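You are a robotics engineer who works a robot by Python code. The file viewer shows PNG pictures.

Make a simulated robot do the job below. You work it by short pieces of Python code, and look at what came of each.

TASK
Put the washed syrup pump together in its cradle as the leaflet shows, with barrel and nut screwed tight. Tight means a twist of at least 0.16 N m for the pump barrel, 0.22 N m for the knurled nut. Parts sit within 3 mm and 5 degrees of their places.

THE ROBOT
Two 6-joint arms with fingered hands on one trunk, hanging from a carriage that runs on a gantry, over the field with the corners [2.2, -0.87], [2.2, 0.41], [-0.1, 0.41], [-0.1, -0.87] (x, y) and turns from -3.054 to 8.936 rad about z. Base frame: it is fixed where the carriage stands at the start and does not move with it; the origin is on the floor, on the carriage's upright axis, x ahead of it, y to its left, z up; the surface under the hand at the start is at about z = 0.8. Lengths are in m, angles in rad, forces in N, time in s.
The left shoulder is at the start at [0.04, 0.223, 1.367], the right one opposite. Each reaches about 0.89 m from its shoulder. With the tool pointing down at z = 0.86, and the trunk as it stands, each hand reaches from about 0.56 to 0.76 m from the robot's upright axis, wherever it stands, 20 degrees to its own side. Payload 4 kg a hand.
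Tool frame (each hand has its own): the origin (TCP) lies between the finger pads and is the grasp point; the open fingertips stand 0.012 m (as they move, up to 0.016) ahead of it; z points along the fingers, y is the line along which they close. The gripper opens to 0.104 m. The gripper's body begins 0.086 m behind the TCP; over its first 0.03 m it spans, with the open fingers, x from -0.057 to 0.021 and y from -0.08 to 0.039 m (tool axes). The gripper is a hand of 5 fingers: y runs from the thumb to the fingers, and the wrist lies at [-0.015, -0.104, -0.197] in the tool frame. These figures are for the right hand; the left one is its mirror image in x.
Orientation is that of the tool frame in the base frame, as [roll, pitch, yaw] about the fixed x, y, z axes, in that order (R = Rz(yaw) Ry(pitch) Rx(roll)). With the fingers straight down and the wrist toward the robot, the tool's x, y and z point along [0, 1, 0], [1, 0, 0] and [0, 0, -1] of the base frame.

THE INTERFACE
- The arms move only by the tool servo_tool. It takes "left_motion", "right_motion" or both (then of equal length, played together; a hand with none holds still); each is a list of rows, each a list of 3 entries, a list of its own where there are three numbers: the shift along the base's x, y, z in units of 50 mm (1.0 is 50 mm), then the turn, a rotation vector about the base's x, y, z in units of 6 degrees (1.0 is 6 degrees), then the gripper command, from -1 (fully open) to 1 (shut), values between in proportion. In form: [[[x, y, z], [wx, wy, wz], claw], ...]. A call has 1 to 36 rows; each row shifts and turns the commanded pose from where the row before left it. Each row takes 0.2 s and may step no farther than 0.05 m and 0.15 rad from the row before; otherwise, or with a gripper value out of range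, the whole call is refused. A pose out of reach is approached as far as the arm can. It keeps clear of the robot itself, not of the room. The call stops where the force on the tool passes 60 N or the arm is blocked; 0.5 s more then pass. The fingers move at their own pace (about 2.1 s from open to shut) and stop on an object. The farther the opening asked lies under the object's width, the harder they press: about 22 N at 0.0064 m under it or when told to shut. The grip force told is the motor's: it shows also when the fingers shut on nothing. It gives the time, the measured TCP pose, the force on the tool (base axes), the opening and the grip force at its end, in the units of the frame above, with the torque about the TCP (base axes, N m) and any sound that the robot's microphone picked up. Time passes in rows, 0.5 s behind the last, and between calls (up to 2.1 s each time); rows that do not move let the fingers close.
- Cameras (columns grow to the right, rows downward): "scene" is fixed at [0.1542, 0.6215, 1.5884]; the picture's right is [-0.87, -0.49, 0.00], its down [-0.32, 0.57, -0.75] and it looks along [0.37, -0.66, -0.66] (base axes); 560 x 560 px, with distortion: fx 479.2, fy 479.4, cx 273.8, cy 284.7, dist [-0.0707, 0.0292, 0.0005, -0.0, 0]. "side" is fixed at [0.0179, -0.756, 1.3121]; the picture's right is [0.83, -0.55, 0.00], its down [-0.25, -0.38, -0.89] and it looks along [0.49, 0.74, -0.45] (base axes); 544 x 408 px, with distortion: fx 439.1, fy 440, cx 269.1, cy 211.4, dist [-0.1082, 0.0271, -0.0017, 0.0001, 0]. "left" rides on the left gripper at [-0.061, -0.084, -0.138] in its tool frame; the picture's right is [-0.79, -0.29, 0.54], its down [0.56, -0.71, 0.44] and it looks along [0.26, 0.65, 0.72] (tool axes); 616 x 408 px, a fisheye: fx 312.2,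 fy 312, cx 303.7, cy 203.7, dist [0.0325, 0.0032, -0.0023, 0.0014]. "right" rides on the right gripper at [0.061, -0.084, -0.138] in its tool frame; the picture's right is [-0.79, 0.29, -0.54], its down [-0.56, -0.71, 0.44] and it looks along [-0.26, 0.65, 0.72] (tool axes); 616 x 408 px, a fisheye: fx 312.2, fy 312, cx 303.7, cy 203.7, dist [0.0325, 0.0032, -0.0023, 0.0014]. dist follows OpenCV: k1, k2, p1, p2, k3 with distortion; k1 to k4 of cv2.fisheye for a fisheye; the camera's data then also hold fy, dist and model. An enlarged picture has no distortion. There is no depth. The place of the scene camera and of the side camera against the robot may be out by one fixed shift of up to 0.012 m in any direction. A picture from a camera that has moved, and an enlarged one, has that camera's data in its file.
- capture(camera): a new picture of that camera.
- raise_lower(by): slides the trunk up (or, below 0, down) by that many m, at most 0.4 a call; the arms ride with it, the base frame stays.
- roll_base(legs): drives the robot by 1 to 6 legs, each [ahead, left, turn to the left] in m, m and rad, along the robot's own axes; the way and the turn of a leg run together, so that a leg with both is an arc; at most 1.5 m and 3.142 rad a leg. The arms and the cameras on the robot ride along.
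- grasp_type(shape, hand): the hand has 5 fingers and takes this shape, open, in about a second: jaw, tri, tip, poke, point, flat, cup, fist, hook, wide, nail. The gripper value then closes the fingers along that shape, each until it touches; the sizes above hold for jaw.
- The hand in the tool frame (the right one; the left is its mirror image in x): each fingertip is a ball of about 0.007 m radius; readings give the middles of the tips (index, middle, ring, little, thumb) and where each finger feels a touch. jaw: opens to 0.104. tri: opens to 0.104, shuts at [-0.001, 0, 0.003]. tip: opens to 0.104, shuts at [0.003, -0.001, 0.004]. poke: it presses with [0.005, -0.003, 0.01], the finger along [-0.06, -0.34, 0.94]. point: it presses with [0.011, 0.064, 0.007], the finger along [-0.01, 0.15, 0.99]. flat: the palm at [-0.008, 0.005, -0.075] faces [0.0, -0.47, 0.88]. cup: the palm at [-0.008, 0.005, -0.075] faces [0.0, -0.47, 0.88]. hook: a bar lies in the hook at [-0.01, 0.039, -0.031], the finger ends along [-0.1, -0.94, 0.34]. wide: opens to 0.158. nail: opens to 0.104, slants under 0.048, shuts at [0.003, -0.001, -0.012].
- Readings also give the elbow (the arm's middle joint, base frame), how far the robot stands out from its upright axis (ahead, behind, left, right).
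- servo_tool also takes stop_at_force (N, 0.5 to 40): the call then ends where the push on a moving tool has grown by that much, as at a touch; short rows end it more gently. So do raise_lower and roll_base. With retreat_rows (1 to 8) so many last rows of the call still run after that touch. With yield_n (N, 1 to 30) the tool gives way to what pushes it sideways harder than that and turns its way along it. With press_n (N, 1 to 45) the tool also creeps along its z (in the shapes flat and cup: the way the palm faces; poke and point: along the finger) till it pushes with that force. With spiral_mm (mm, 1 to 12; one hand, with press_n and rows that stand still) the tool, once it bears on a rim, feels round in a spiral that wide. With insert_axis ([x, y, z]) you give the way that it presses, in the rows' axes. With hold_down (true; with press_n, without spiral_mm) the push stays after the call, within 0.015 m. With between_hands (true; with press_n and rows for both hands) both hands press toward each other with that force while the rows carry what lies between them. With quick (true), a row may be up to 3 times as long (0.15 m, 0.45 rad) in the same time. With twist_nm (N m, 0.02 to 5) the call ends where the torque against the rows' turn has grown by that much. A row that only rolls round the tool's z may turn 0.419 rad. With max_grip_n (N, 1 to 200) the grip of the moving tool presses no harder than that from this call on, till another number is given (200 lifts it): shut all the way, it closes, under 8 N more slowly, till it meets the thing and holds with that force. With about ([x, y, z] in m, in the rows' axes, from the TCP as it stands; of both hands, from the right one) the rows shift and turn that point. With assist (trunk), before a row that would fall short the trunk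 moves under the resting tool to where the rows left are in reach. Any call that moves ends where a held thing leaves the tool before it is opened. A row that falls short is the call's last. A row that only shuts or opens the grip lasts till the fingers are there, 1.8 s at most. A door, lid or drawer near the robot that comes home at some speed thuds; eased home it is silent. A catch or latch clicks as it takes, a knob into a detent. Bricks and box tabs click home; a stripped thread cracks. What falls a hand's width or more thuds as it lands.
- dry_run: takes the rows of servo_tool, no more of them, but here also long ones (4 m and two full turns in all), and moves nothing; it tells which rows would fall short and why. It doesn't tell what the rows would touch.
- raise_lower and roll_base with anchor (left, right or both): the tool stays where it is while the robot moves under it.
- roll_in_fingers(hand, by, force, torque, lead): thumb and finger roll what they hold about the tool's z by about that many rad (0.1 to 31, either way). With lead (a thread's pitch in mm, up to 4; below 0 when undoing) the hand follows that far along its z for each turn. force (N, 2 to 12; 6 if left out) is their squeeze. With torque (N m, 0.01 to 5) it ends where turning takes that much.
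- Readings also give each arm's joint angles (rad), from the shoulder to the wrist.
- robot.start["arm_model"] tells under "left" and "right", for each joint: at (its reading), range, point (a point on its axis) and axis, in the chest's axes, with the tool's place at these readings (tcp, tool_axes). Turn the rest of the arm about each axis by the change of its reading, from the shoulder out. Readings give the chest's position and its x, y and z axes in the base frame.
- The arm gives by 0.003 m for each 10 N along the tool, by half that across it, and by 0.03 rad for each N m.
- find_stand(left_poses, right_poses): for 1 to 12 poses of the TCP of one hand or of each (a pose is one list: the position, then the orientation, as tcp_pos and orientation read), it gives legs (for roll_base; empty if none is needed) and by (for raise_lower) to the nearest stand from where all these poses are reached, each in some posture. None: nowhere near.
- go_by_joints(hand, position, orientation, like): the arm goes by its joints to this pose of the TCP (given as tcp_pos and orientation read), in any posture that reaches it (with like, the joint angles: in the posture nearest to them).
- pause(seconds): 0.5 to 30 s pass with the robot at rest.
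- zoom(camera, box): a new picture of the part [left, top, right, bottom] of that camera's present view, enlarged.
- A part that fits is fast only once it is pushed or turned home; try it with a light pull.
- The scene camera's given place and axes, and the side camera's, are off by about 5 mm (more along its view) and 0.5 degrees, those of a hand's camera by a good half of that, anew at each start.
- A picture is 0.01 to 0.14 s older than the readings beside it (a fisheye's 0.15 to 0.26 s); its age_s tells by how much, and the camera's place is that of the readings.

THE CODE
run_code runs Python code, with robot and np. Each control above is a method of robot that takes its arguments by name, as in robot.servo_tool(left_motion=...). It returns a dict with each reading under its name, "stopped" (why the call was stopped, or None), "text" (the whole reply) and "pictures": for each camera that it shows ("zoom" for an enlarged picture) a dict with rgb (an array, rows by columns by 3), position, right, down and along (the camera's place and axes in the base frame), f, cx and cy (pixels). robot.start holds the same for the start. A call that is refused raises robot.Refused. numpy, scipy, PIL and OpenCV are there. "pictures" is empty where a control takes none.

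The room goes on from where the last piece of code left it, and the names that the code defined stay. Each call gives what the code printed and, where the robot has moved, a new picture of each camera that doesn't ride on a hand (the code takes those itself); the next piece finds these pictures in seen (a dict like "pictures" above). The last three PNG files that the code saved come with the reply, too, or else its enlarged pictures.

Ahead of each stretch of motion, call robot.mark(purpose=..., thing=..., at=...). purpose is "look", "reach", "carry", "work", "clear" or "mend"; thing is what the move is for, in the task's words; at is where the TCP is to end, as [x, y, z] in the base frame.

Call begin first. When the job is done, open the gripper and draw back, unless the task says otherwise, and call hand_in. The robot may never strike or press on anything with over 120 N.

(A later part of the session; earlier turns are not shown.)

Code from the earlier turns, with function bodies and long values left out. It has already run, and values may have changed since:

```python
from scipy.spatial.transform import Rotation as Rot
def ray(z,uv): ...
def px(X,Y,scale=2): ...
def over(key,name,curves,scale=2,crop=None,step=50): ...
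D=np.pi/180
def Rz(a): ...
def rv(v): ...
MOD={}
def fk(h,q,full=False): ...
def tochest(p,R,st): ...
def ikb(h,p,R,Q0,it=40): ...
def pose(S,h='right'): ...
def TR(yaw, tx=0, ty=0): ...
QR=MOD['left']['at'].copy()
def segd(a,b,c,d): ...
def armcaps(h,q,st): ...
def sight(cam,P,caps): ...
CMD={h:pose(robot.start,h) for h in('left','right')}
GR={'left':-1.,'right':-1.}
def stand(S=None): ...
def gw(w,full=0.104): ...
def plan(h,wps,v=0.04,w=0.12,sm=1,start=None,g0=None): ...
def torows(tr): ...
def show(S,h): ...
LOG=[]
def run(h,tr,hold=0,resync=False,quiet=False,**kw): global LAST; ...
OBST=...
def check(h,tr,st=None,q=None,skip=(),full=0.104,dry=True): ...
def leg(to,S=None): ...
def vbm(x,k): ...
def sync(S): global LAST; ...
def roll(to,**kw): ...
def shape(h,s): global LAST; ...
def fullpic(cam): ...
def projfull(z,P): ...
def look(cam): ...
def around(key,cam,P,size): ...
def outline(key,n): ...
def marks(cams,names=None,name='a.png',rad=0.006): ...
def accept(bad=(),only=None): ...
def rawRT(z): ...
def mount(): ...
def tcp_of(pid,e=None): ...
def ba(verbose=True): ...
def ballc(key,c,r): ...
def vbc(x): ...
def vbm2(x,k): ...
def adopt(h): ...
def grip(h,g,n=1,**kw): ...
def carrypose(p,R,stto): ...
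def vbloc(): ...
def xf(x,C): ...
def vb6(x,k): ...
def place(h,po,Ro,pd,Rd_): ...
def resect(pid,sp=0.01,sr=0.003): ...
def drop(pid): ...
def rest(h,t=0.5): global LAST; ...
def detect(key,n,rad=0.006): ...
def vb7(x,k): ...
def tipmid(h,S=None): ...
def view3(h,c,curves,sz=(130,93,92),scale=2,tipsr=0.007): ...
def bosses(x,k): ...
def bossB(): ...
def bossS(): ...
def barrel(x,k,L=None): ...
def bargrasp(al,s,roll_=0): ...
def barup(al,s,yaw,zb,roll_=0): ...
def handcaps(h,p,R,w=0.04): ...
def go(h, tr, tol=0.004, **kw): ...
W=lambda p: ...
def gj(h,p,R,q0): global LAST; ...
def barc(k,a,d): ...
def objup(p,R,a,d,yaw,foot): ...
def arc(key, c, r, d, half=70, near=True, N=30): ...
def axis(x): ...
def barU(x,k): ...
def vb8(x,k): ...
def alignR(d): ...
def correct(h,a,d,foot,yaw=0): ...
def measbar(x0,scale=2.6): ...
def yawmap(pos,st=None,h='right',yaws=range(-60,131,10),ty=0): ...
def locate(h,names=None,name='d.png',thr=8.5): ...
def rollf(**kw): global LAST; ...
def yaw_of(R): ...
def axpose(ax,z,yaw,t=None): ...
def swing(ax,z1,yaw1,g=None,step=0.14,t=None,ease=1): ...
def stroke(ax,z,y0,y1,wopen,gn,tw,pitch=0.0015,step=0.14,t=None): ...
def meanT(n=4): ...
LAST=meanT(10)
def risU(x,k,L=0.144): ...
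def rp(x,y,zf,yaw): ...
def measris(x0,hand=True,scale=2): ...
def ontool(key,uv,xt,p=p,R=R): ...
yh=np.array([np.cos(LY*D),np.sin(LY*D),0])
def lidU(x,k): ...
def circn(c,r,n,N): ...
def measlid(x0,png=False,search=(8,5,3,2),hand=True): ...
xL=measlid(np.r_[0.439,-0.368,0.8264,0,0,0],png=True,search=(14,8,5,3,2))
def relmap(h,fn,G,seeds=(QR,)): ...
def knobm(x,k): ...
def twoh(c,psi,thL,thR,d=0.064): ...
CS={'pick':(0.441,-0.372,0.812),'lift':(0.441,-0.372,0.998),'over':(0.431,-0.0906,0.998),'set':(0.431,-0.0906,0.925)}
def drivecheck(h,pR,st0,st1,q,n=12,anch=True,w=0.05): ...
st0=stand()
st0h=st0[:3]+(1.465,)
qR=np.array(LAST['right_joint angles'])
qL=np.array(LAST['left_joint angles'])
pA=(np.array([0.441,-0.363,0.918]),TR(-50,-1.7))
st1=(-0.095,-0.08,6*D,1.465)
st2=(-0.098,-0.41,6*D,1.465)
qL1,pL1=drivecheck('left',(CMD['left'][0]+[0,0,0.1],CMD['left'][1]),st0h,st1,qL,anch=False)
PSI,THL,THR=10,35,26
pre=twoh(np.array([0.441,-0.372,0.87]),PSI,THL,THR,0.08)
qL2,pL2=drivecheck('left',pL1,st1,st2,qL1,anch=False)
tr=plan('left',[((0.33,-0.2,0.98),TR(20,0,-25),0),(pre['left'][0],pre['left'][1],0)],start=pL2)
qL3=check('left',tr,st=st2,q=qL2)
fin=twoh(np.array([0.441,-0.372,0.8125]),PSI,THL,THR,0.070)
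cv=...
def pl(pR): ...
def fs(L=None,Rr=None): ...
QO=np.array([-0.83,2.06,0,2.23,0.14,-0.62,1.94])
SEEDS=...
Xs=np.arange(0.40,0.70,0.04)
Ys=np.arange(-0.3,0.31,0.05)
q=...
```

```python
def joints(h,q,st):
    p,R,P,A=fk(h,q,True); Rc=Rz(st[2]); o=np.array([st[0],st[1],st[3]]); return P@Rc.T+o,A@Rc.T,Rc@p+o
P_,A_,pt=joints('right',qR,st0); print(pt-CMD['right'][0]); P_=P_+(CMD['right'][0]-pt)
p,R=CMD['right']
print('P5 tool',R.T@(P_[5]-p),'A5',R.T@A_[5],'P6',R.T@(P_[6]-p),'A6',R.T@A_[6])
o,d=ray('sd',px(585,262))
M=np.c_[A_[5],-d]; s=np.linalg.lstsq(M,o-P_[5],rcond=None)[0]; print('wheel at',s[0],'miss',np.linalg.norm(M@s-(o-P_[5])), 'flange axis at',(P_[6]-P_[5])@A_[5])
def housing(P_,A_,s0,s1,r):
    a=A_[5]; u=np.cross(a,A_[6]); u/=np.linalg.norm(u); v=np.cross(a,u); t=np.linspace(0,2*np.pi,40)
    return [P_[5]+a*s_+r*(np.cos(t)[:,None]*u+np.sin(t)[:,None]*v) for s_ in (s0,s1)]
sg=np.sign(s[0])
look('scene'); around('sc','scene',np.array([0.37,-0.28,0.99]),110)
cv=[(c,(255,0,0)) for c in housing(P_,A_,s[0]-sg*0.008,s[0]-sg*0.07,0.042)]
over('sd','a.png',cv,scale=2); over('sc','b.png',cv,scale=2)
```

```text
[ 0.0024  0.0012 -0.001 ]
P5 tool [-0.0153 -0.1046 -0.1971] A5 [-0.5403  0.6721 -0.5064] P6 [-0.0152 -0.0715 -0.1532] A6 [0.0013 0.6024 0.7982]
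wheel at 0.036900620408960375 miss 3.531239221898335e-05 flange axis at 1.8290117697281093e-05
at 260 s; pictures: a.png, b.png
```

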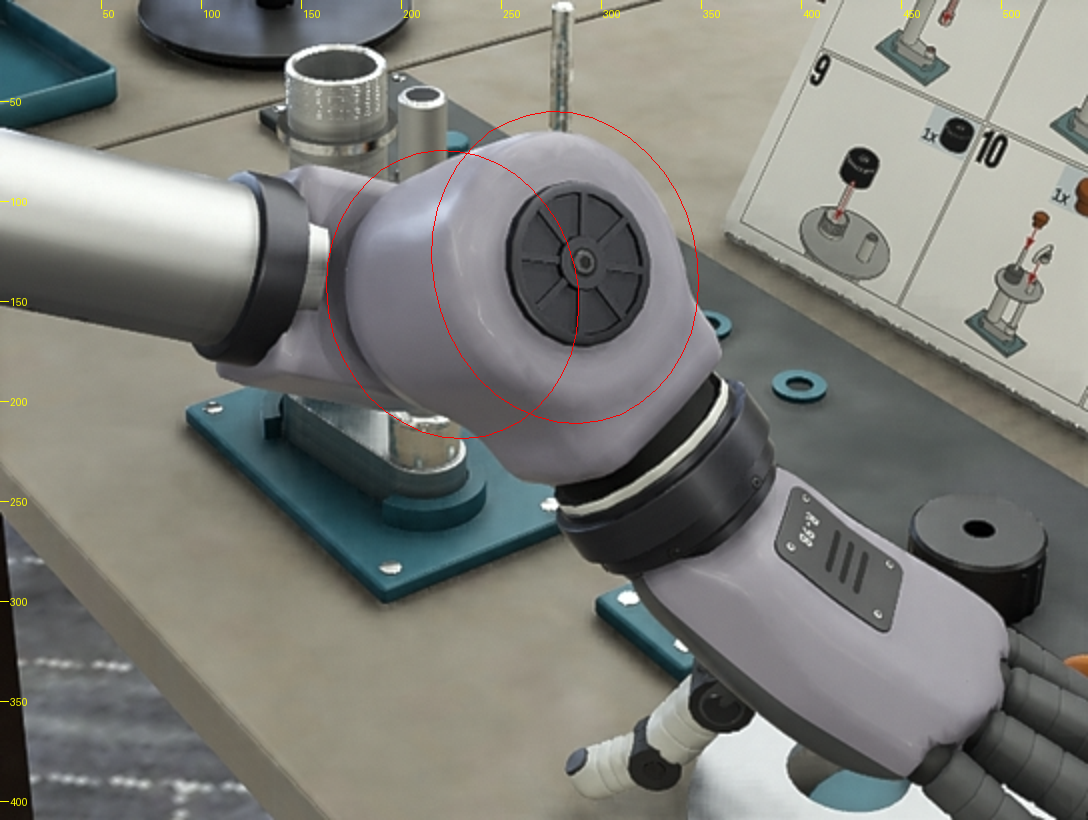

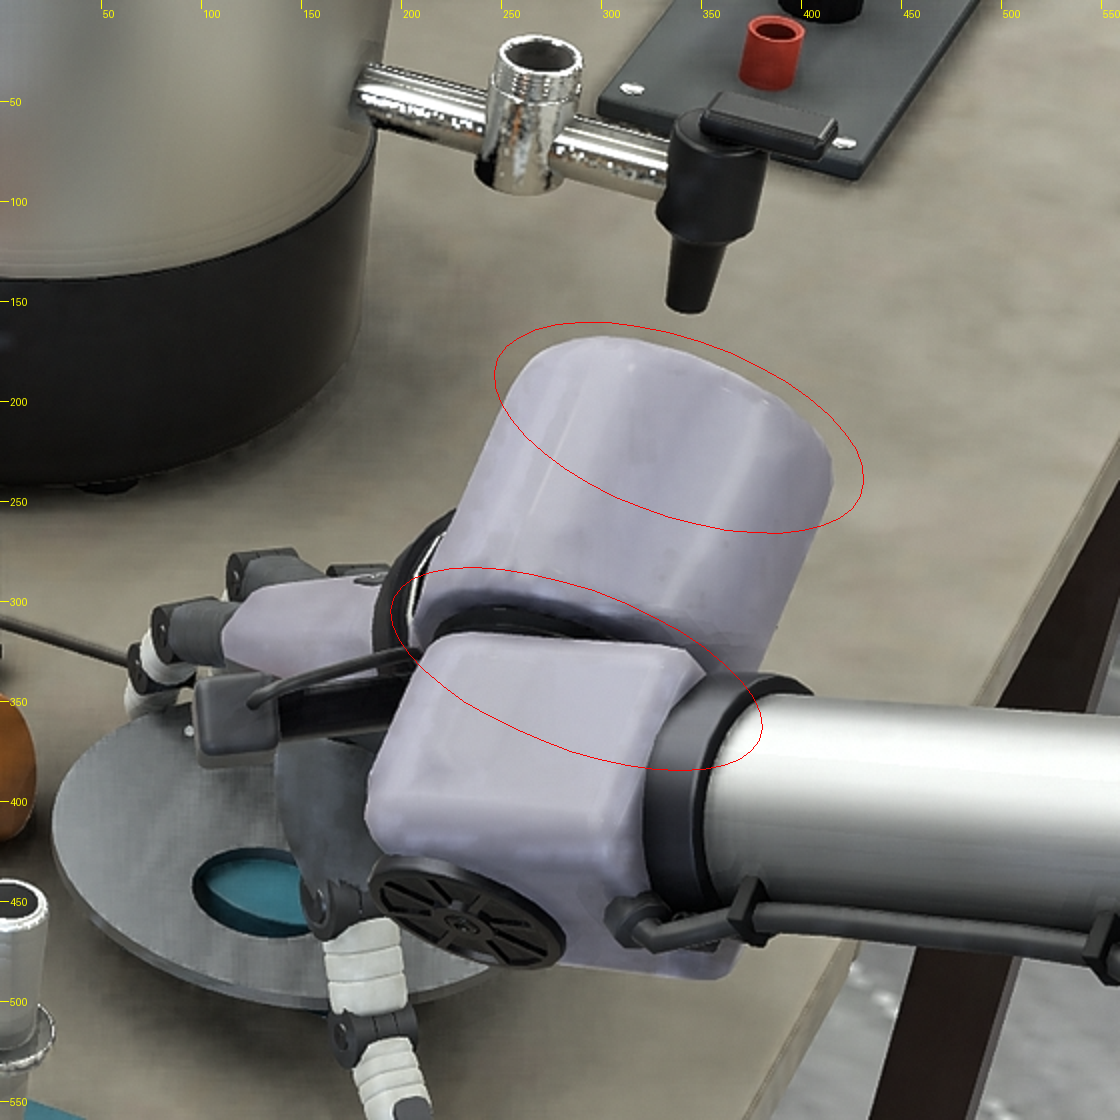

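```python
p,R=CMD['right']
robot.mark(purpose='clear',thing='lid',at=[0.441,-0.364,0.917])
tr=plan('right',[(p+0.005*yh+[0,0,0.005],R,-1.0,0.004),(p+0.007*yh+[0,0,0.02],R,-1.0,0.008)],sm=1)
S=go('right',tr)
S=robot.raise_lower(by=0.097); sync(S); print(S['stopped'],S['chest position'],S['trunk travel left (down, up)'],CMD['right'][0])
robot.mark(purpose='reach',thing='lid',at=[0.452,-0.451,0.87])
S=shape('right','tip')
print(S['right_joint angles'],S['chest position'])
st1=(-0.095,-0.08,6*D,1.462); print(leg(st1[:3]))
look('side'); look('scene'); xL=measlid(xL,hand=False)
```

```text
t=261.7 right p [ 0.4404 -0.3643  0.8225] err mm [-1.5 -1.  -0.8] deg [ 0.03 -0.14 -0.08] F [-0.4, 0.1, 0.3] T [-0.01, -0.01, 0.0] w 0.1549 ff 0.1 stopped None
    ["right joints allow a turn about the tool's z of: [0.873, -0.698]"]
None [-0.0776, 0.2769, 1.4621] [-0.796, 0.004] [ 0.4413 -0.3643  0.9203]
tip [[0.0107, 0.0579, 0.003], [-0.0098, -0.0029, -0.0428], [-0.0262, -0.0056, -0.0512], [-0.0419, -0.0091, -0.0566], [-0.0001, -0.0601, 0.0011]] 0.0943
[0.077, 0.726, 0.0, 0.991, 0.194, -0.749, 0.995] [-0.0776, 0.2769, 1.4622]
[-0.06770092277579576, -0.35093543310382935, -0.07428024488034021]
fit [ 0.4414 -0.3717  0.8264 -0.0012 -0.0011 -0.0172] med res 0.24 382
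at 265 s; pictures: scene, side, 813_zoom.png, 814_zoom.png
```

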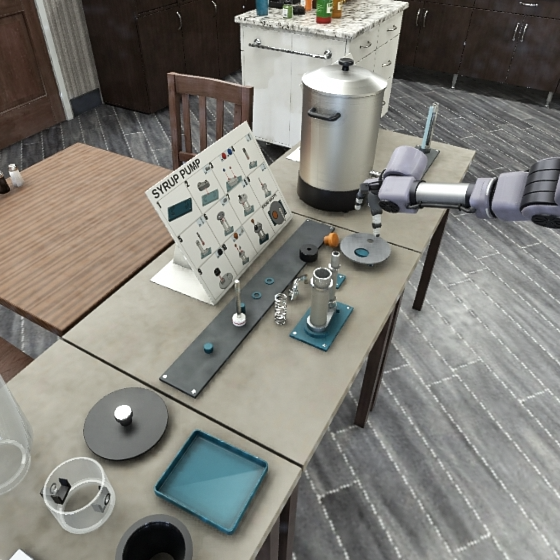

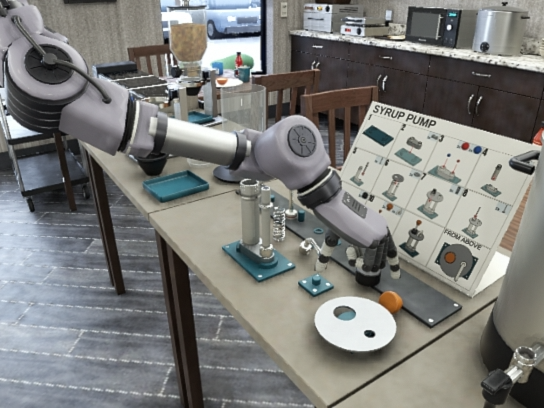

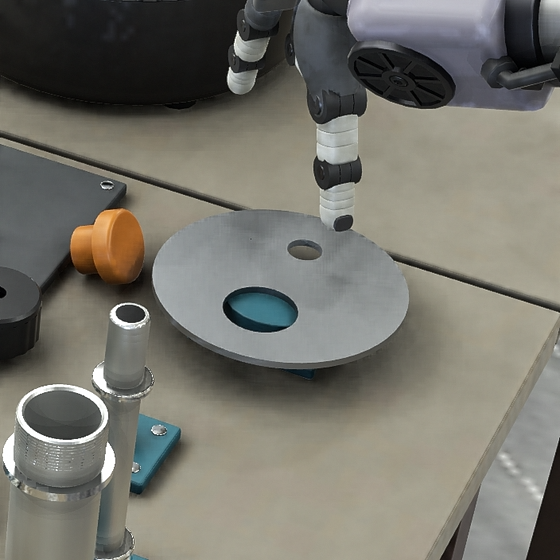

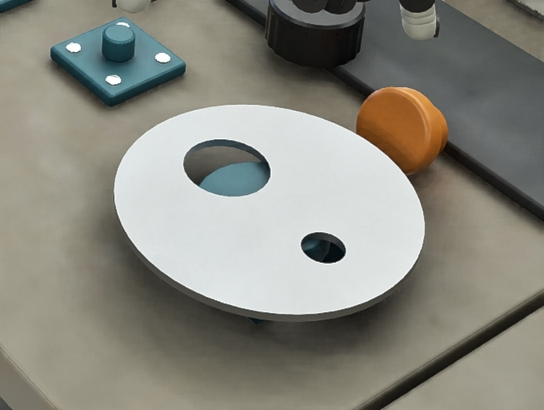

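```python
look('right'); locate('right'); p,R=CMD['right']; tips=p+np.array(LAST['right_fingertips'])@R.T
around('sd_tip','side',p+[0,0,0.035],110); over('sd_tip','a.png',[(ballc('sd_tip',t,0.007),(0,255,255)) for t in tips],scale=2)
for nm,c,s in (('spring',(0.517,-0.0475,0.838),70),('piston',(0.59,0.007,0.868),90),('spout',(0.525,-0.17,0.825),75),('pump',(0.431,-0.09,0.95),70),('nut',(0.562,-0.282,0.82),60),('knob',(0.537,-0.366,0.82),60)):
    around('sd_'+nm,'side',np.array(c),s); around('sc_'+nm,'scene',np.array(c),s*0.85)
over('sc_spout','b.png',[],scale=2); over('sd_spout','c.png',[],scale=2)
```

```text
locate [ 0.4418 -0.3634  0.9207] -read [0.7 1.  0.2] -cmd [0.5 0.9 0.4] [('k_pm', 0.7), ('k_mm', 0.3), ('p_pp', 0.2), ('p_pm', 0.4), ('p_mp', 0.4), ('p_mm', 0.3)]
at 271 s; pictures: a.png, b.png, c.png
```

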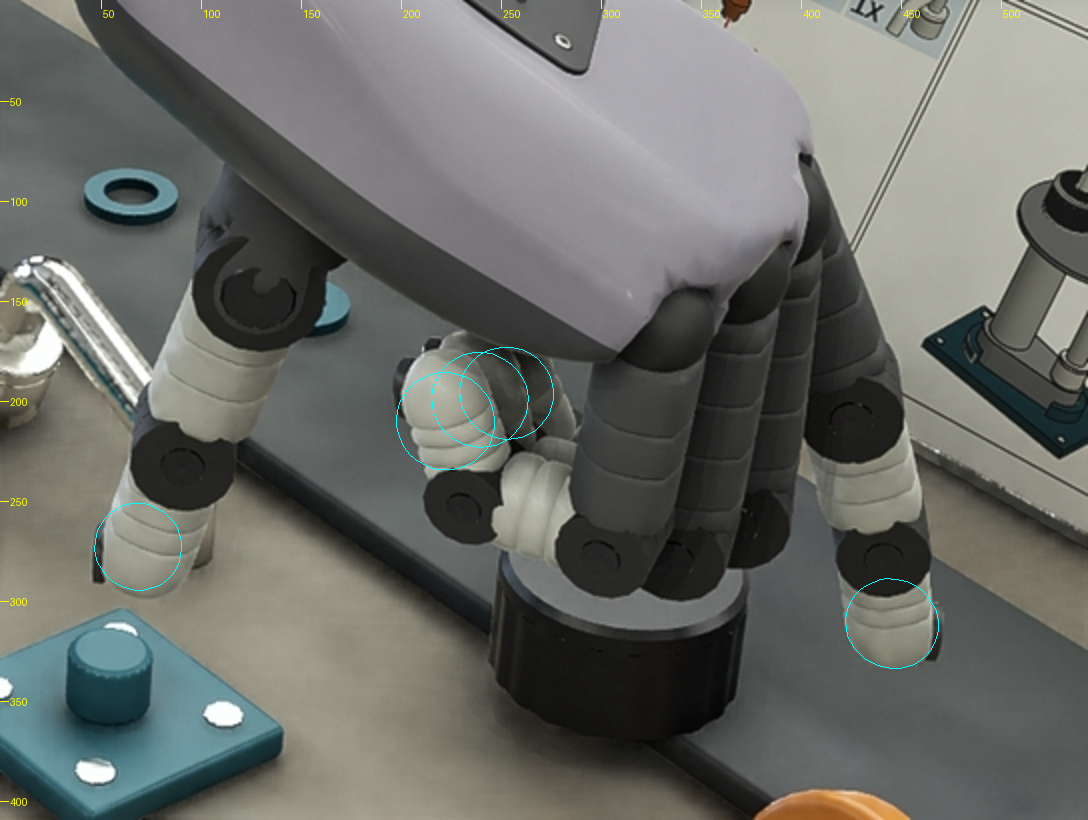

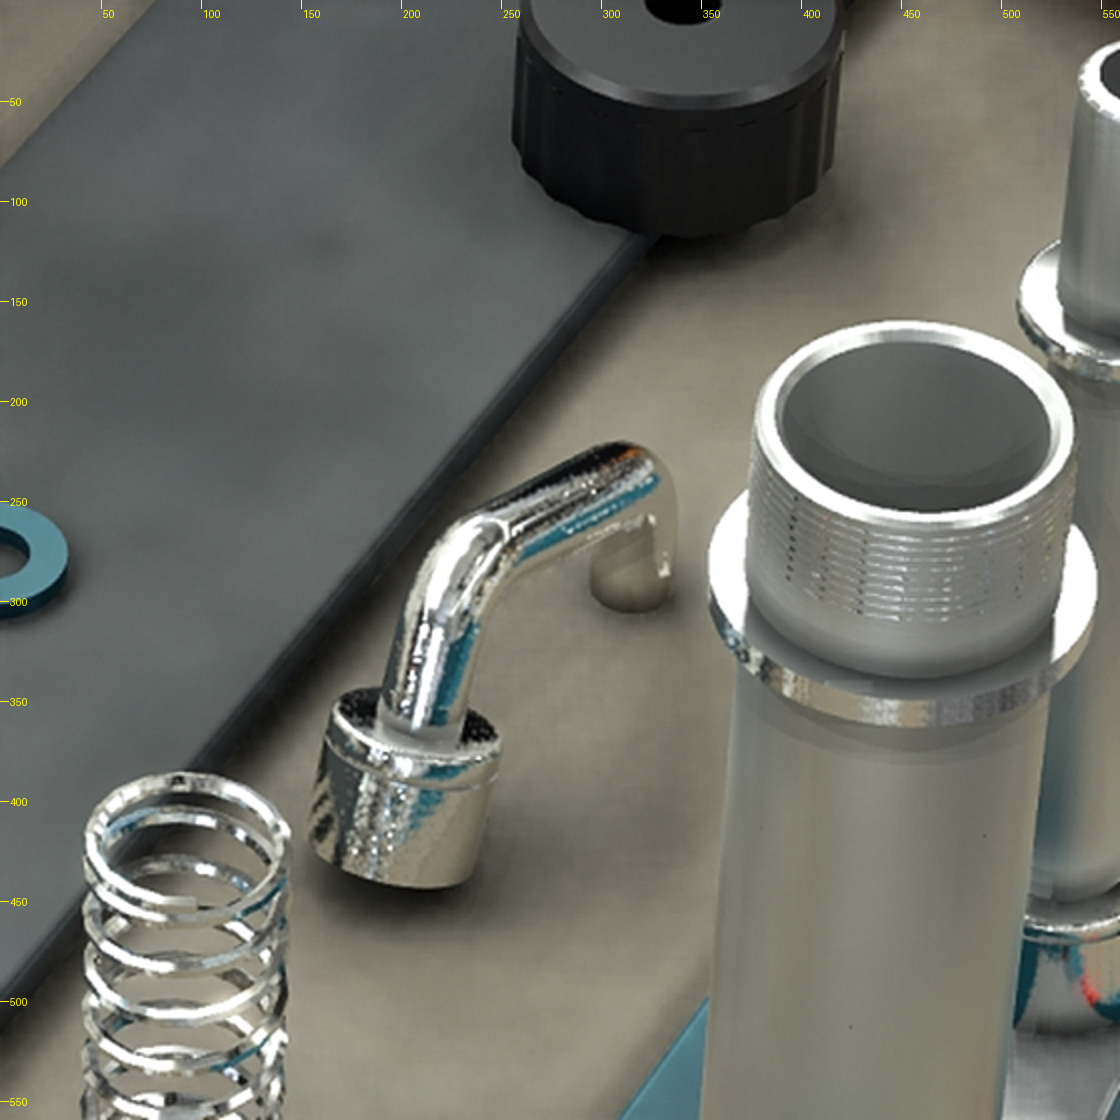

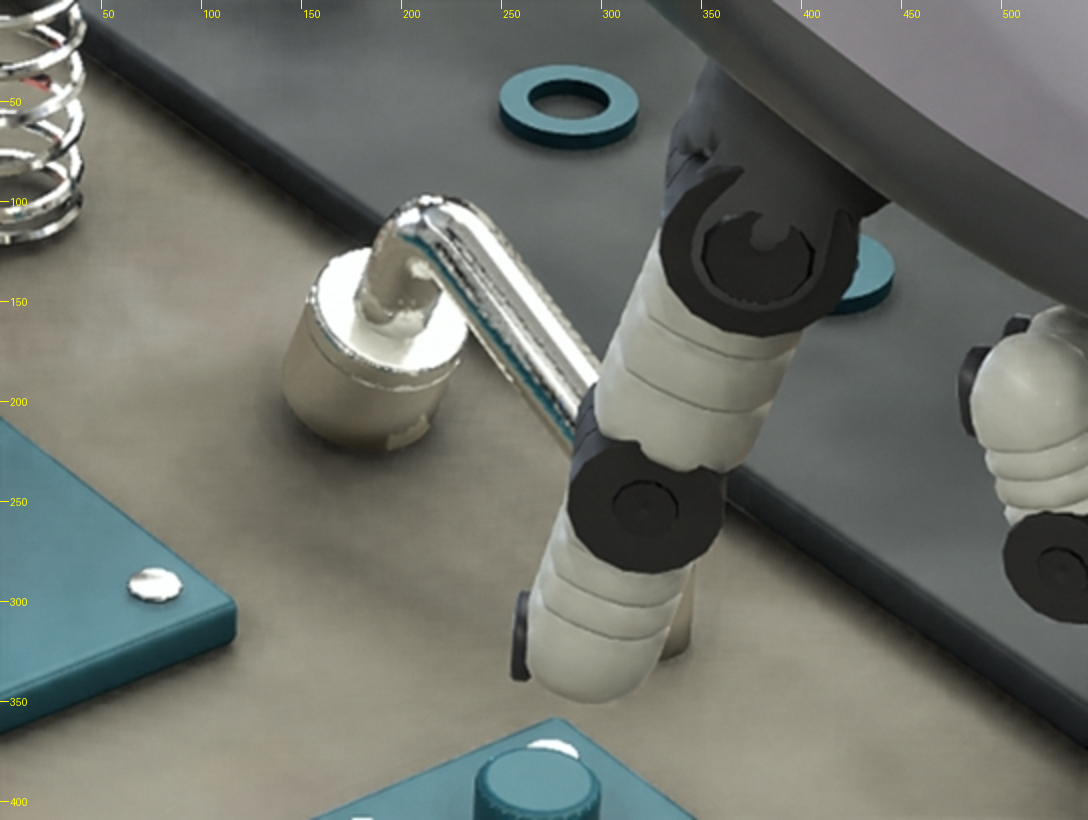

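```python
for n,uv,xt in [('thIP',(182,467),-0.008),('thMCP',(258,297),-0.009),('litPIP',(600,558),-0.055),('litDIP',(462,508),-0.051),('ringPIP',(680,557),-0.037),('midPIP',(760,523),-0.018),('ixPIP',(851,419),0.004),('ixDIP',(882,558),0.004)]:
    print(n,ontool('sd_tip',px(*uv,2),xt,p,R).round(4))
S=roll(st1[:3],anchor='right'); print(S['text'])
```

```text
thIP [-0.008  -0.0522 -0.0204]
thMCP [-0.009  -0.0414 -0.0537]
litPIP [-0.055   0.0149 -0.0455]
litDIP [-0.051  -0.0051 -0.0481]
ringPIP [-0.037   0.0255 -0.0355]
midPIP [-0.018   0.0362 -0.0309]
ixPIP [ 0.004   0.0479 -0.0375]
ixDIP [ 0.004   0.055  -0.0132]
base [-0.0946, -0.0851, 0.101] [-0.098, -0.0819, 1.4629] [[0.995, 0.0998, 0.0001], [-0.0998, 0.995, 0.0001], [0.0, -0.0001, 1.0]] None [0.2331 0.2799 1.1023] [ 0.4409 -0.364   0.9198]
clock: 281.0
left_tcp_pos: [0.2331, 0.2799, 1.1023]
left_orientation: [3.141, 0.0, 1.078]
left_force: [0.6, 0.5, -0.6]
left_torque: [-0.01, -0.01, 0.01]
left_width: 0.0943
left_finger_force: 0.0
left_shape: tip
left_fingertips: [[-0.0108, 0.0559, 0.0042], [0.0105, -0.0031, -0.0477], [0.0254, -0.0069, -0.0551], [0.0419, -0.0108, -0.0622], [0.0003, -0.0566, 0.0021]]
left_joint angles: [-0.593, 1.328, 0.0, 2.388, 0.771, -0.709, 0.339]
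left_elbow: [-0.1336, 0.4729, 1.3788]
right_tcp_pos: [0.4409, -0.364, 0.9198]
right_orientation: [3.116, 0.001, 0.697]
right_force: [0.0, 0.4, 0.5]
right_torque: [0.01, -0.01, 0.0]
right_width: 0.0939
right_finger_force: 0.0
right_shape: tip
right_fingertips: [[0.0102, 0.0562, 0.0028], [-0.0098, -0.0045, -0.0471], [-0.0258, -0.007, -0.055], [-0.0418, -0.0098, -0.0619], [0.0004, -0.0585, 0.002]]
right_joint angles: [0.159, -0.049, 0.0, 1.351, -0.648, -1.171, 1.127]
right_elbow: [0.0462, -0.2766, 1.1304]
trunk travel left (down, up): [-0.795, 0.005]
robot x, y, heading: [-0.0946, -0.0851, 0.101]
stands out: [0.559, 0.094, 0.635, 0.388]
chest position: [-0.098, -0.0819, 1.4629]
chest axes: [[0.995, 0.0998, 0.0001], [-0.0998, 0.995, 0.0001], [0.0, -0.0001, 1.0]]
at 281 s; pictures: scene, side
```

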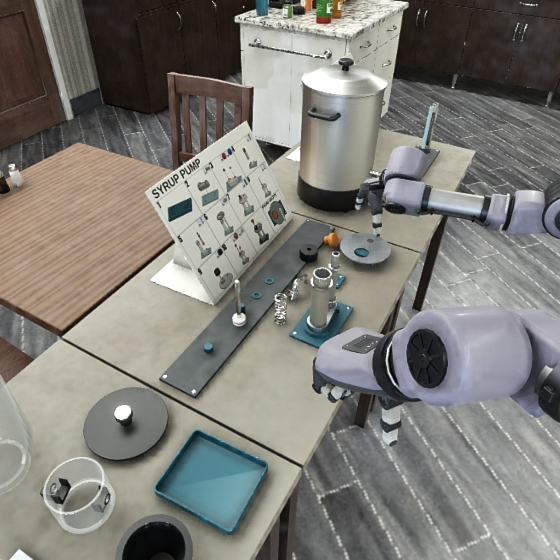

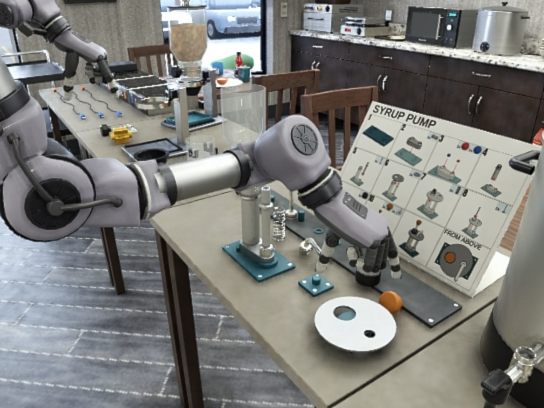

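```python
def resamp(tr,n):
    if len(tr)-1==n: return tr
    s=np.linspace(0,len(tr)-1,n+1); out=[]
    for x in s:
        i=min(int(x),len(tr)-2); f=x-i; a,b=tr[i],tr[i+1]
        out.append((a[0]+(b[0]-a[0])*f,rv(Rot.from_matrix(b[1]@a[1].T).as_rotvec()*f)@a[1],float(a[2]+(b[2]-a[2])*f)))
    return out
def go2(trL,trR,dry=True,quiet=False,**kw):
    global LAST
    n=max(len(trL),len(trR))-1; trL=resamp(trL,n); trR=resamp(trR,n)
    rl,rr=torows(trL),torows(trR)
    if dry:
        t=robot.dry_run(left_motion=rl,right_motion=rr)['text']
        if 'every row is in reach' not in t or 'short' in t: print('NOT RUN:',t); return None
    S=robot.servo_tool(left_motion=rl,right_motion=rr,**kw); LAST=S; LOG.append(S)
    for h,tr in (('left',trL),('right',trR)):
        GR[h]=tr[-1][2]; CMD[h]=pose(S,h) if S['stopped'] else (tr[-1][0],tr[-1][1])
        if not quiet: show(S,h)
    return S
PSI,THL,THR=8,33,25; W2=0.05
st1=stand(); st2=(-0.097,-0.40,5*D,st1[3])
pre=twoh(np.array([0.441,-0.372,0.87]),PSI,THL,THR,0.08)
trR=plan('right',[(pre['right'][0],pre['right'][1],gw(W2))],w=0.11)
pLend=(np.array([0.40,-0.265,1.03]),TR(PSI,0,-THL))
pc,Rc=tochest(*pLend,st2); pLnow=(Rz(st1[2])@pc+[st1[0],st1[1],st1[3]],Rz(st1[2])@Rc); print(pLnow[0])
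trL=plan('left',[(pLnow[0],pLnow[1],gw(W2))],v=0.03)
qR=check('right',trR,dry=False); qL=check('left',trL,dry=False)
q,_=drivecheck('right',pre['right'],st1,st2,qR)
qL2,pL2=drivecheck('left',pLnow,st1,st2,qL,anch=False)
n=max(len(trL),len(trR))-1
print(robot.dry_run(left_motion=torows(resamp(trL,n)),right_motion=torows(resamp(trR,n)))['text'])
```

```text
[0.3971 0.0599 1.03  ]
rows 12 margin 0.35 sv 0.057 ikerr 0.0000 dq 0.23 q [ 0.28  0.5   0.    0.99  1.2  -0.89 -0.5 ] {'urn': (0.049, 'lit', 12), 'tap': (0.045, 'palm2', 12), 'tapn': (0.052, 'palm2', 12)}
rows 11 margin 0.12 sv 0.011 ikerr 0.0000 dq 0.28 q [ 0.06 -0.26  0.    1.88  0.22 -1.25  0.18] {}
right ['0.90/0.057/0.00', '0.86/0.064/0.09', '0.81/0.069/0.08', '0.76/0.074/0.08', '0.70/0.078/0.08', '0.65/0.082/0.08', '0.59/0.086/0.08', '0.53/0.089/0.07', '0.47/0.092/0.07', '0.41/0.094/0.07', '0.35/0.096/0.07', '0.29/0.097/0.06', '0.24/0.097/0.06'] {'urn': (0.049, 'lit', np.float64(1.0)), 'tap': (0.045, 'palm2', np.float64(0.0)), 'tapn': (0.052, 'palm2', np.float64(0.0)), 'knob': (0.073, 'ix1', np.float64(1.0))} [ 0.21 -0.16  0.    1.23  0.32 -0.82 -0.07] [ 0.452 -0.451  0.87 ]
left ['0.14/0.112/0.00', '0.14/0.112/0.00', '0.14/0.112/0.00', '0.14/0.112/0.00', '0.14/0.112/0.00', '0.14/0.112/0.00', '0.14/0.112/0.00', '0.14/0.112/0.00', '0.14/0.112/0.00', '0.14/0.112/0.00', '0.14/0.112/0.00', '0.14/0.112/0.00', '0.14/0.112/0.00'] {'riser': (0.036, 'md1', np.float64(0.58)), 'barrel': (0.041, 'md1', np.float64(0.42))} [ 0.06 -0.26  0.    1.88  0.22 -1.25  0.18] [ 0.4   -0.265  1.03 ]
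left hand would fall short: row 11, 12 (row 11: the arm would meet the robot's body; short by 0.017 m and 0.052 rad; the last pose is in reach with the trunk moved by -0.25 m; with assist the robot looks for a place from which the rows are in reach)
left fingertips at the last pose, as now bent (base frame): [[0.454, 0.057, 1.033], [0.388, 0.093, 1.064], [0.382, 0.11, 1.062], [0.376, 0.126, 1.06], [0.341, 0.05, 1.029]]
right fingertips at the last pose, as now bent (base frame): [[0.507, -0.433, 0.873], [0.452, -0.482, 0.909], [0.452, -0.5, 0.909], [0.451, -0.518, 0.909], [0.394, -0.46, 0.869]]
at 283 s; pictures: scene, side
```

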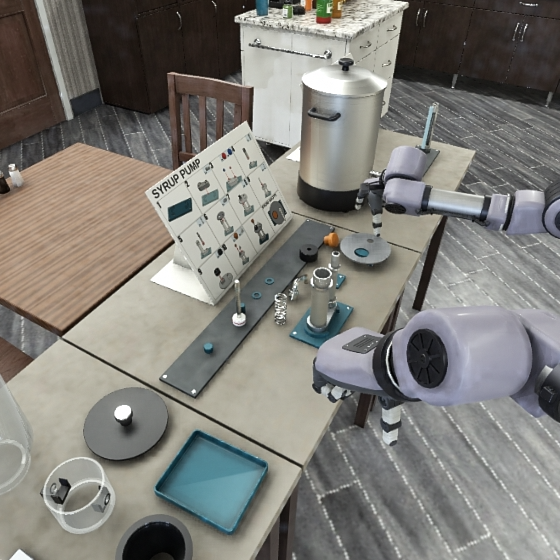

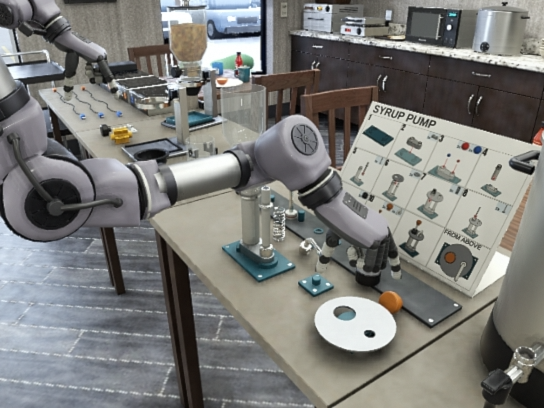

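```python
def drypose(h,via,pR):
    tr=[(CMD[h][0],CMD[h][1],GR[h])]+[(a,b,GR[h]) for a,b in via]+[(pR[0],pR[1],GR[h])]
    t=robot.dry_run(**{h+'_motion':torows(tr)})['text'].split('\n')[0]
    return 'ok' if 'every row is in reach' in t else t
def frel(X,Y,Z,st=None):
    st=st or stand(); return Rz(st[2])@np.array([X,Y,Z])+[st[0],st[1],st[3]]
import re
hd=stand()[2]/D
for th in (25,33,40):
  for Z in (-0.465,-0.54,-0.65):
    row=[]
    for Y in (0.12,0.10,0.08,0.064,0.05,0.03,0.01):
        R_=TR(hd+3,0,-th)
        t=drypose('left',[(frel(0.54,0.2,Z),R_)],(frel(0.54,Y,Z),R_))
        m=re.search(r'short by ([0-9.]+) m',t)
        row.append('ok' if t=='ok' else ('body' if 'body' in t else 'lim')+(m.group(1) if m else ''))
    print(th,Z,row)
```

```text
25 -0.465 ['body0.004', 'body0.025', 'body0.044', 'body0.061', 'body0.075', 'body0.094', 'body0.114']
25 -0.54 ['ok', 'body0.01', 'body0.03', 'body0.045', 'body0.059', 'body0.079', 'body0.099']
25 -0.65 ['ok', 'ok', 'ok', 'body0.019', 'body0.033', 'body0.053', 'body0.073']
33 -0.465 ['ok', 'ok', 'body0.017', 'body0.032', 'body0.047', 'body0.068', 'body0.087']
33 -0.54 ['ok', 'ok', 'ok', 'body0.017', 'body0.031', 'body0.05', 'body0.071']
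33 -0.65 ['ok', 'ok', 'ok', 'ok', 'ok', 'body0.02', 'body0.04']
40 -0.465 ['ok', 'ok', 'ok', 'body0.01', 'body0.024', 'body0.044', 'body0.064']
40 -0.54 ['ok', 'ok', 'ok', 'ok', 'body0.006', 'body0.027', 'body0.048']
40 -0.65 ['ok', 'ok', 'ok', 'ok', 'ok', 'ok', 'body0.004']
at 289 s; pictures: scene, side
```

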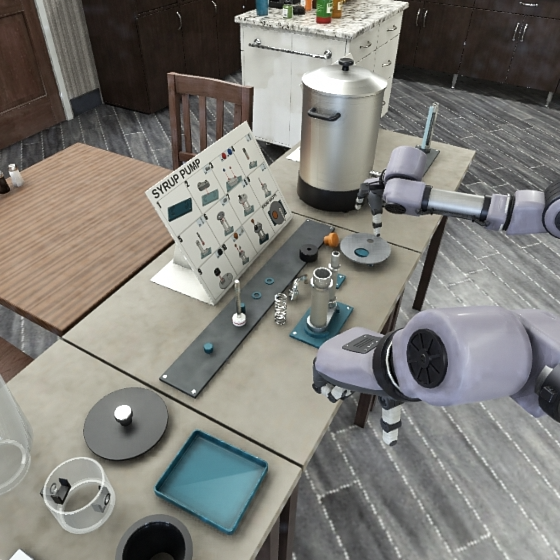

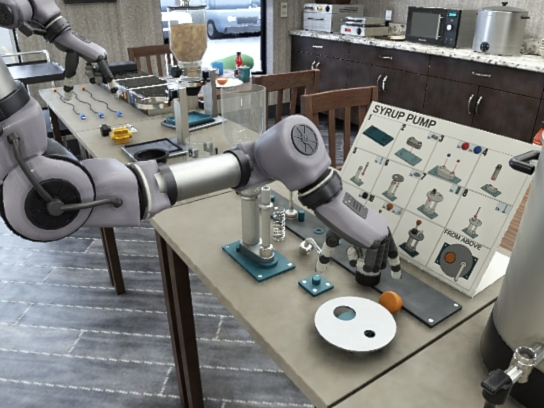

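```python
LIM=[]
def limitY(h,X,Z,th,yaw=0):
    sg=1 if h=='left' else -1; R_=TR(hd+yaw,0,-sg*th)
    t=drypose(h,[(frel(X,sg*0.2,Z),R_)],(frel(X,sg*-0.02,Z),R_))
    m=re.search(r'short by ([0-9.]+) m',t)
    if not m: print(h,X,Z,th,t); return
    Y=-0.02+float(m.group(1)); pc,Rc=tochest(frel(X,sg*Y,Z),R_,stand()); Q,e,mg,sv=ikb(h,pc[None],Rc[None],QR[None],60)
    P=fk(h,Q[0],True)[2]; LIM.append((Q[0],P))
    print(h,X,Z,th,'Ymin %.3f'%Y,'body' if 'body' in t else t[:90],Q[0].round(2),P[3].round(3),P[4].round(3))
for X,Z,th in ((0.535,-0.455,45),(0.535,-0.455,50),(0.535,-0.54,50),(0.545,-0.59,38),(0.545,-0.65,38),(0.6,-0.455,33),(0.66,-0.455,20)):
    limitY('left',X,Z,th)
for X,Z,th in ((0.535,-0.455,50),(0.545,-0.65,26),(0.545,-0.59,26)):
    limitY('right',X,Z,th)
```

```text
left 0.535 -0.455 45 Ymin 0.053 body [ 0.13 -0.2   0.    1.67  0.5  -1.11  0.17] [ 0.115  0.155 -0.33 ] [ 0.218  0.151 -0.336]
left 0.535 -0.455 50 Ymin 0.038 body [ 0.13 -0.2   0.    1.65  0.58 -1.08  0.17] [ 0.114  0.155 -0.331] [ 0.217  0.151 -0.339]
left 0.535 -0.54 50 Ymin 0.014 body [ 0.17 -0.2   0.    1.34  0.69 -0.85 -0.02] [ 0.126  0.155 -0.328] [ 0.222  0.145 -0.363]
left 0.545 -0.59 38 Ymin 0.042 body [ 0.23 -0.19  0.    1.17  0.52 -0.75 -0.06] [ 0.146  0.156 -0.322] [ 0.237  0.144 -0.368]
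left 0.545 -0.65 38 Ymin 0.003 body [ 0.38 -0.22  0.    0.73  0.71 -0.49 -0.29] [ 0.193  0.149 -0.301] [ 0.268  0.129 -0.369]
left 0.6 -0.455 33 Ymin 0.073 body [ 0.34 -0.21  0.    1.45  0.29 -1.1   0.16] [ 0.18   0.152 -0.308] [ 0.283  0.143 -0.315]
left 0.66 -0.455 20 Ymin 0.059 body [ 0.55 -0.28  0.    1.11 -0.01 -0.99  0.19] [ 0.239  0.126 -0.265] [ 0.339  0.107 -0.283]
right 0.535 -0.455 50 Ymin 0.038 body [ 0.13 -0.2   0.    1.65  0.58 -1.08  0.17] [ 0.114 -0.156 -0.331] [ 0.217 -0.151 -0.34 ]
right 0.545 -0.65 26 Ymin 0.068 body [ 0.3  -0.2   0.    0.9   0.34 -0.55 -0.08] [ 0.169 -0.156 -0.313] [ 0.25  -0.139 -0.376]
right 0.545 -0.59 26 Ymin 0.087 body [ 0.21 -0.2   0.    1.23  0.26 -0.78  0.  ] [ 0.139 -0.156 -0.324] [ 0.232 -0.144 -0.366]
at 293 s; pictures: scene, side
```

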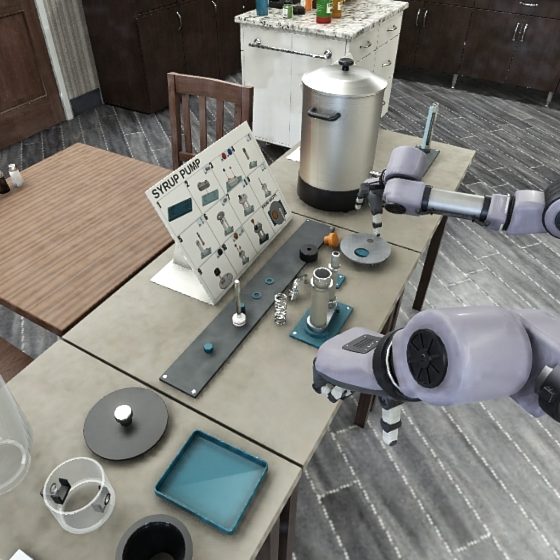

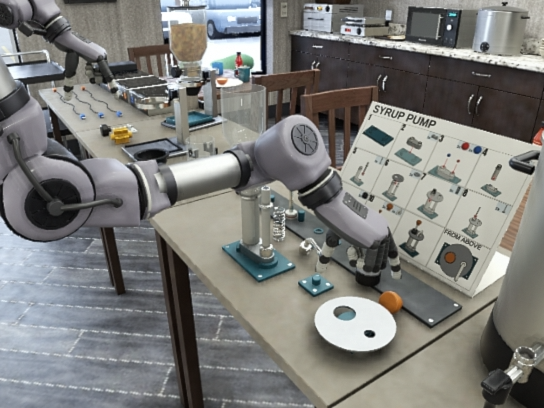

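```python
for h in MOD: MOD[h]['rng'][1,0]=-0.2
DEL=7*D; SG={'left':-1,'right':1}
def holdR(h,psi,th): return TR(psi,0,SG[h]*th)@Rz(SG[h]*DEL)
PSI,THL,THR=8,38,28
fdir=np.array([np.cos(PSI*D),np.sin(PSI*D),0]); udir=np.array([-np.sin(PSI*D),np.cos(PSI*D),0])
st1=stand(); st2=(-0.097,-0.414,8*D,st1[3])
C=np.array([0.4414,-0.3717,0.8264])
preR=(np.r_[C[:2],0.865]-0.08*udir,holdR('right',PSI,THR))
trR=plan('right',[(preR[0],preR[1],gw(W2))],w=0.11)
pLend=(np.array([0.40,-0.22,1.03]),holdR('left',PSI,THL))
pc,Rc=tochest(*pLend,st2); pLnow=(Rz(st1[2])@pc+[st1[0],st1[1],st1[3]],Rz(st1[2])@Rc); print(pLnow[0])
trL=plan('left',[(pLnow[0],pLnow[1],gw(W2))],v=0.03)
qR=check('right',trR,dry=False); qL=check('left',trL,dry=False)
q,_=drivecheck('right',preR,st1,st2,qR)
qL2,pL2=drivecheck('left',pLnow,st1,st2,qL,anch=False)
robot.mark(purpose='reach',thing='lid',at=list(preR[0]))
S=go2(trL,trR)
if S is not None:
    rest('right'); look('side'); look('scene'); look('right'); locate('right'); p,R=CMD['right']; tips=p+np.array(LAST['right_fingertips'])@R.T
    print(LAST['right_fingertips'],LAST['left_fingertips'],LAST['chest position'])
    around('sd_tip','side',p+[0,0,0.02],110); over('sd_tip','a.png',[(ballc('sd_tip',t,0.007),(0,255,255)) for t in tips],scale=2)
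    around('sc_tip','scene',p+[0,0,0.02],70); over('sc_tip','b.png',[(ballc('sc_tip',t,0.007),(0,255,255)) for t in tips],scale=2)
    around('h_tip','right',p+[0,0,0.01],250); over('h_tip','c.png',[(ballc('h_tip',t,0.007),(0,255,255)) for t in tips],scale=2)
```

```text
[0.4061 0.0928 1.03  ]
rows 11 margin 0.15 sv 0.056 ikerr 0.0000 dq 0.24 q [ 0.28  0.49  0.    0.97  1.16 -0.87 -0.36] {'urn': (0.05, 'lit', 11), 'tap': (0.042, 'palm2', 11), 'tapn': (0.048, 'palm2', 11), 'table': (0.059, 'lit', 11)}
rows 10 margin 0.09 sv 0.011 ikerr 0.0000 dq 0.27 q [ 0.11 -0.11  0.    1.84  0.37 -1.27  0.34] {}
right ['0.69/0.056/0.00', '0.65/0.063/0.09', '0.60/0.069/0.08', '0.55/0.074/0.08', '0.50/0.078/0.08', '0.45/0.082/0.08', '0.39/0.086/0.08', '0.33/0.089/0.08', '0.27/0.092/0.07', '0.21/0.094/0.07', '0.16/0.096/0.07', '0.10/0.096/0.07', '0.04/0.096/0.07'] {'urn': (0.05, 'lit', np.float64(1.0)), 'tap': (0.042, 'palm2', np.float64(1.0)), 'tapn': (0.048, 'palm2', np.float64(0.0)), 'knob': (0.071, 'ix1', np.float64(0.0))} [ 0.19 -0.16  0.    1.24  0.25 -0.79  0.14] [ 0.453 -0.451  0.865]
left ['0.09/0.113/0.00', '0.09/0.113/0.00', '0.09/0.113/0.00', '0.09/0.113/0.00', '0.09/0.113/0.00', '0.09/0.113/0.00', '0.09/0.113/0.00', '0.09/0.113/0.00', '0.09/0.113/0.00', '0.09/0.113/0.00', '0.09/0.113/0.00', '0.09/0.113/0.00', '0.09/0.113/0.00'] {'riser': (0.033, 'md1', np.float64(0.75)), 'barrel': (0.04, 'md1', np.float64(0.58))} [ 0.11 -0.11  0.    1.84  0.37 -1.27  0.34] [ 0.4  -0.22  1.03]
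t=295.6 left p [0.4071 0.092  1.0303] err mm [ 1.  -0.8  0.3] deg [0.04 0.37 0.05] F [-0.3, -0.5, 0.6] T [0.01, -0.01, -0.02] w 0.0501 ff 0.1 stopped None
    ["left joints allow a turn about the tool's z of: [2.269, -0.175]", "right joints allow a turn about the tool's z of: [1.745, -0.175]"]
t=295.6 right p [ 0.4527 -0.4532  0.8652] err mm [ 0.2 -2.3  0.2] deg [ 0.07 -0.21  0.05] F [0.3, 0.8, 0.1] T [0.04, 0.0, -0.03] w 0.0504 ff 0.1 stopped None
    ["left joints allow a turn about the tool's z of: [2.269, -0.175]", "right joints allow a turn about the tool's z of: [1.745, -0.175]"]
t=296.1 right p [ 0.4525 -0.4529  0.8651] err mm [-0.  -2.   0.1] deg [ 0.02 -0.06  0.07] F [-1.0, -0.6, -0.9] T [-0.02, 0.0, 0.0] w 0.0503 ff 0.1 stopped None
    ['right_mean force: [-0.09, 0.09, -0.15]']
locate [ 0.4531 -0.453   0.8658] -read [ 0.6 -0.1  0.7] -cmd [ 0.6 -2.1  0.8] [('c_pm', 0.5), ('k_pp', 0.5), ('k_pm', 0.6), ('p_pp', 2.0), ('p_pm', 0.3), ('p_mp', 0.3), ('p_mm', 0.4), ('w1', 0.4), ('w2', 0.3)]
[[0.0084, 0.0316, 0.0047], [-0.0101, -0.0046, -0.0476], [-0.0258, -0.007, -0.055], [-0.0418, -0.0098, -0.0619], [-0.0007, -0.0333, 0.0028]] [[-0.0078, 0.0316, 0.0037], [0.0094, -0.0037, -0.0472], [0.0261, -0.0066, -0.0554], [0.0419, -0.0108, -0.0622], [-0.0006, -0.0336, 0.0027]] [-0.098, -0.082, 1.4629]
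at 296 s; pictures: scene, side, a.png, b.png, c.png
```

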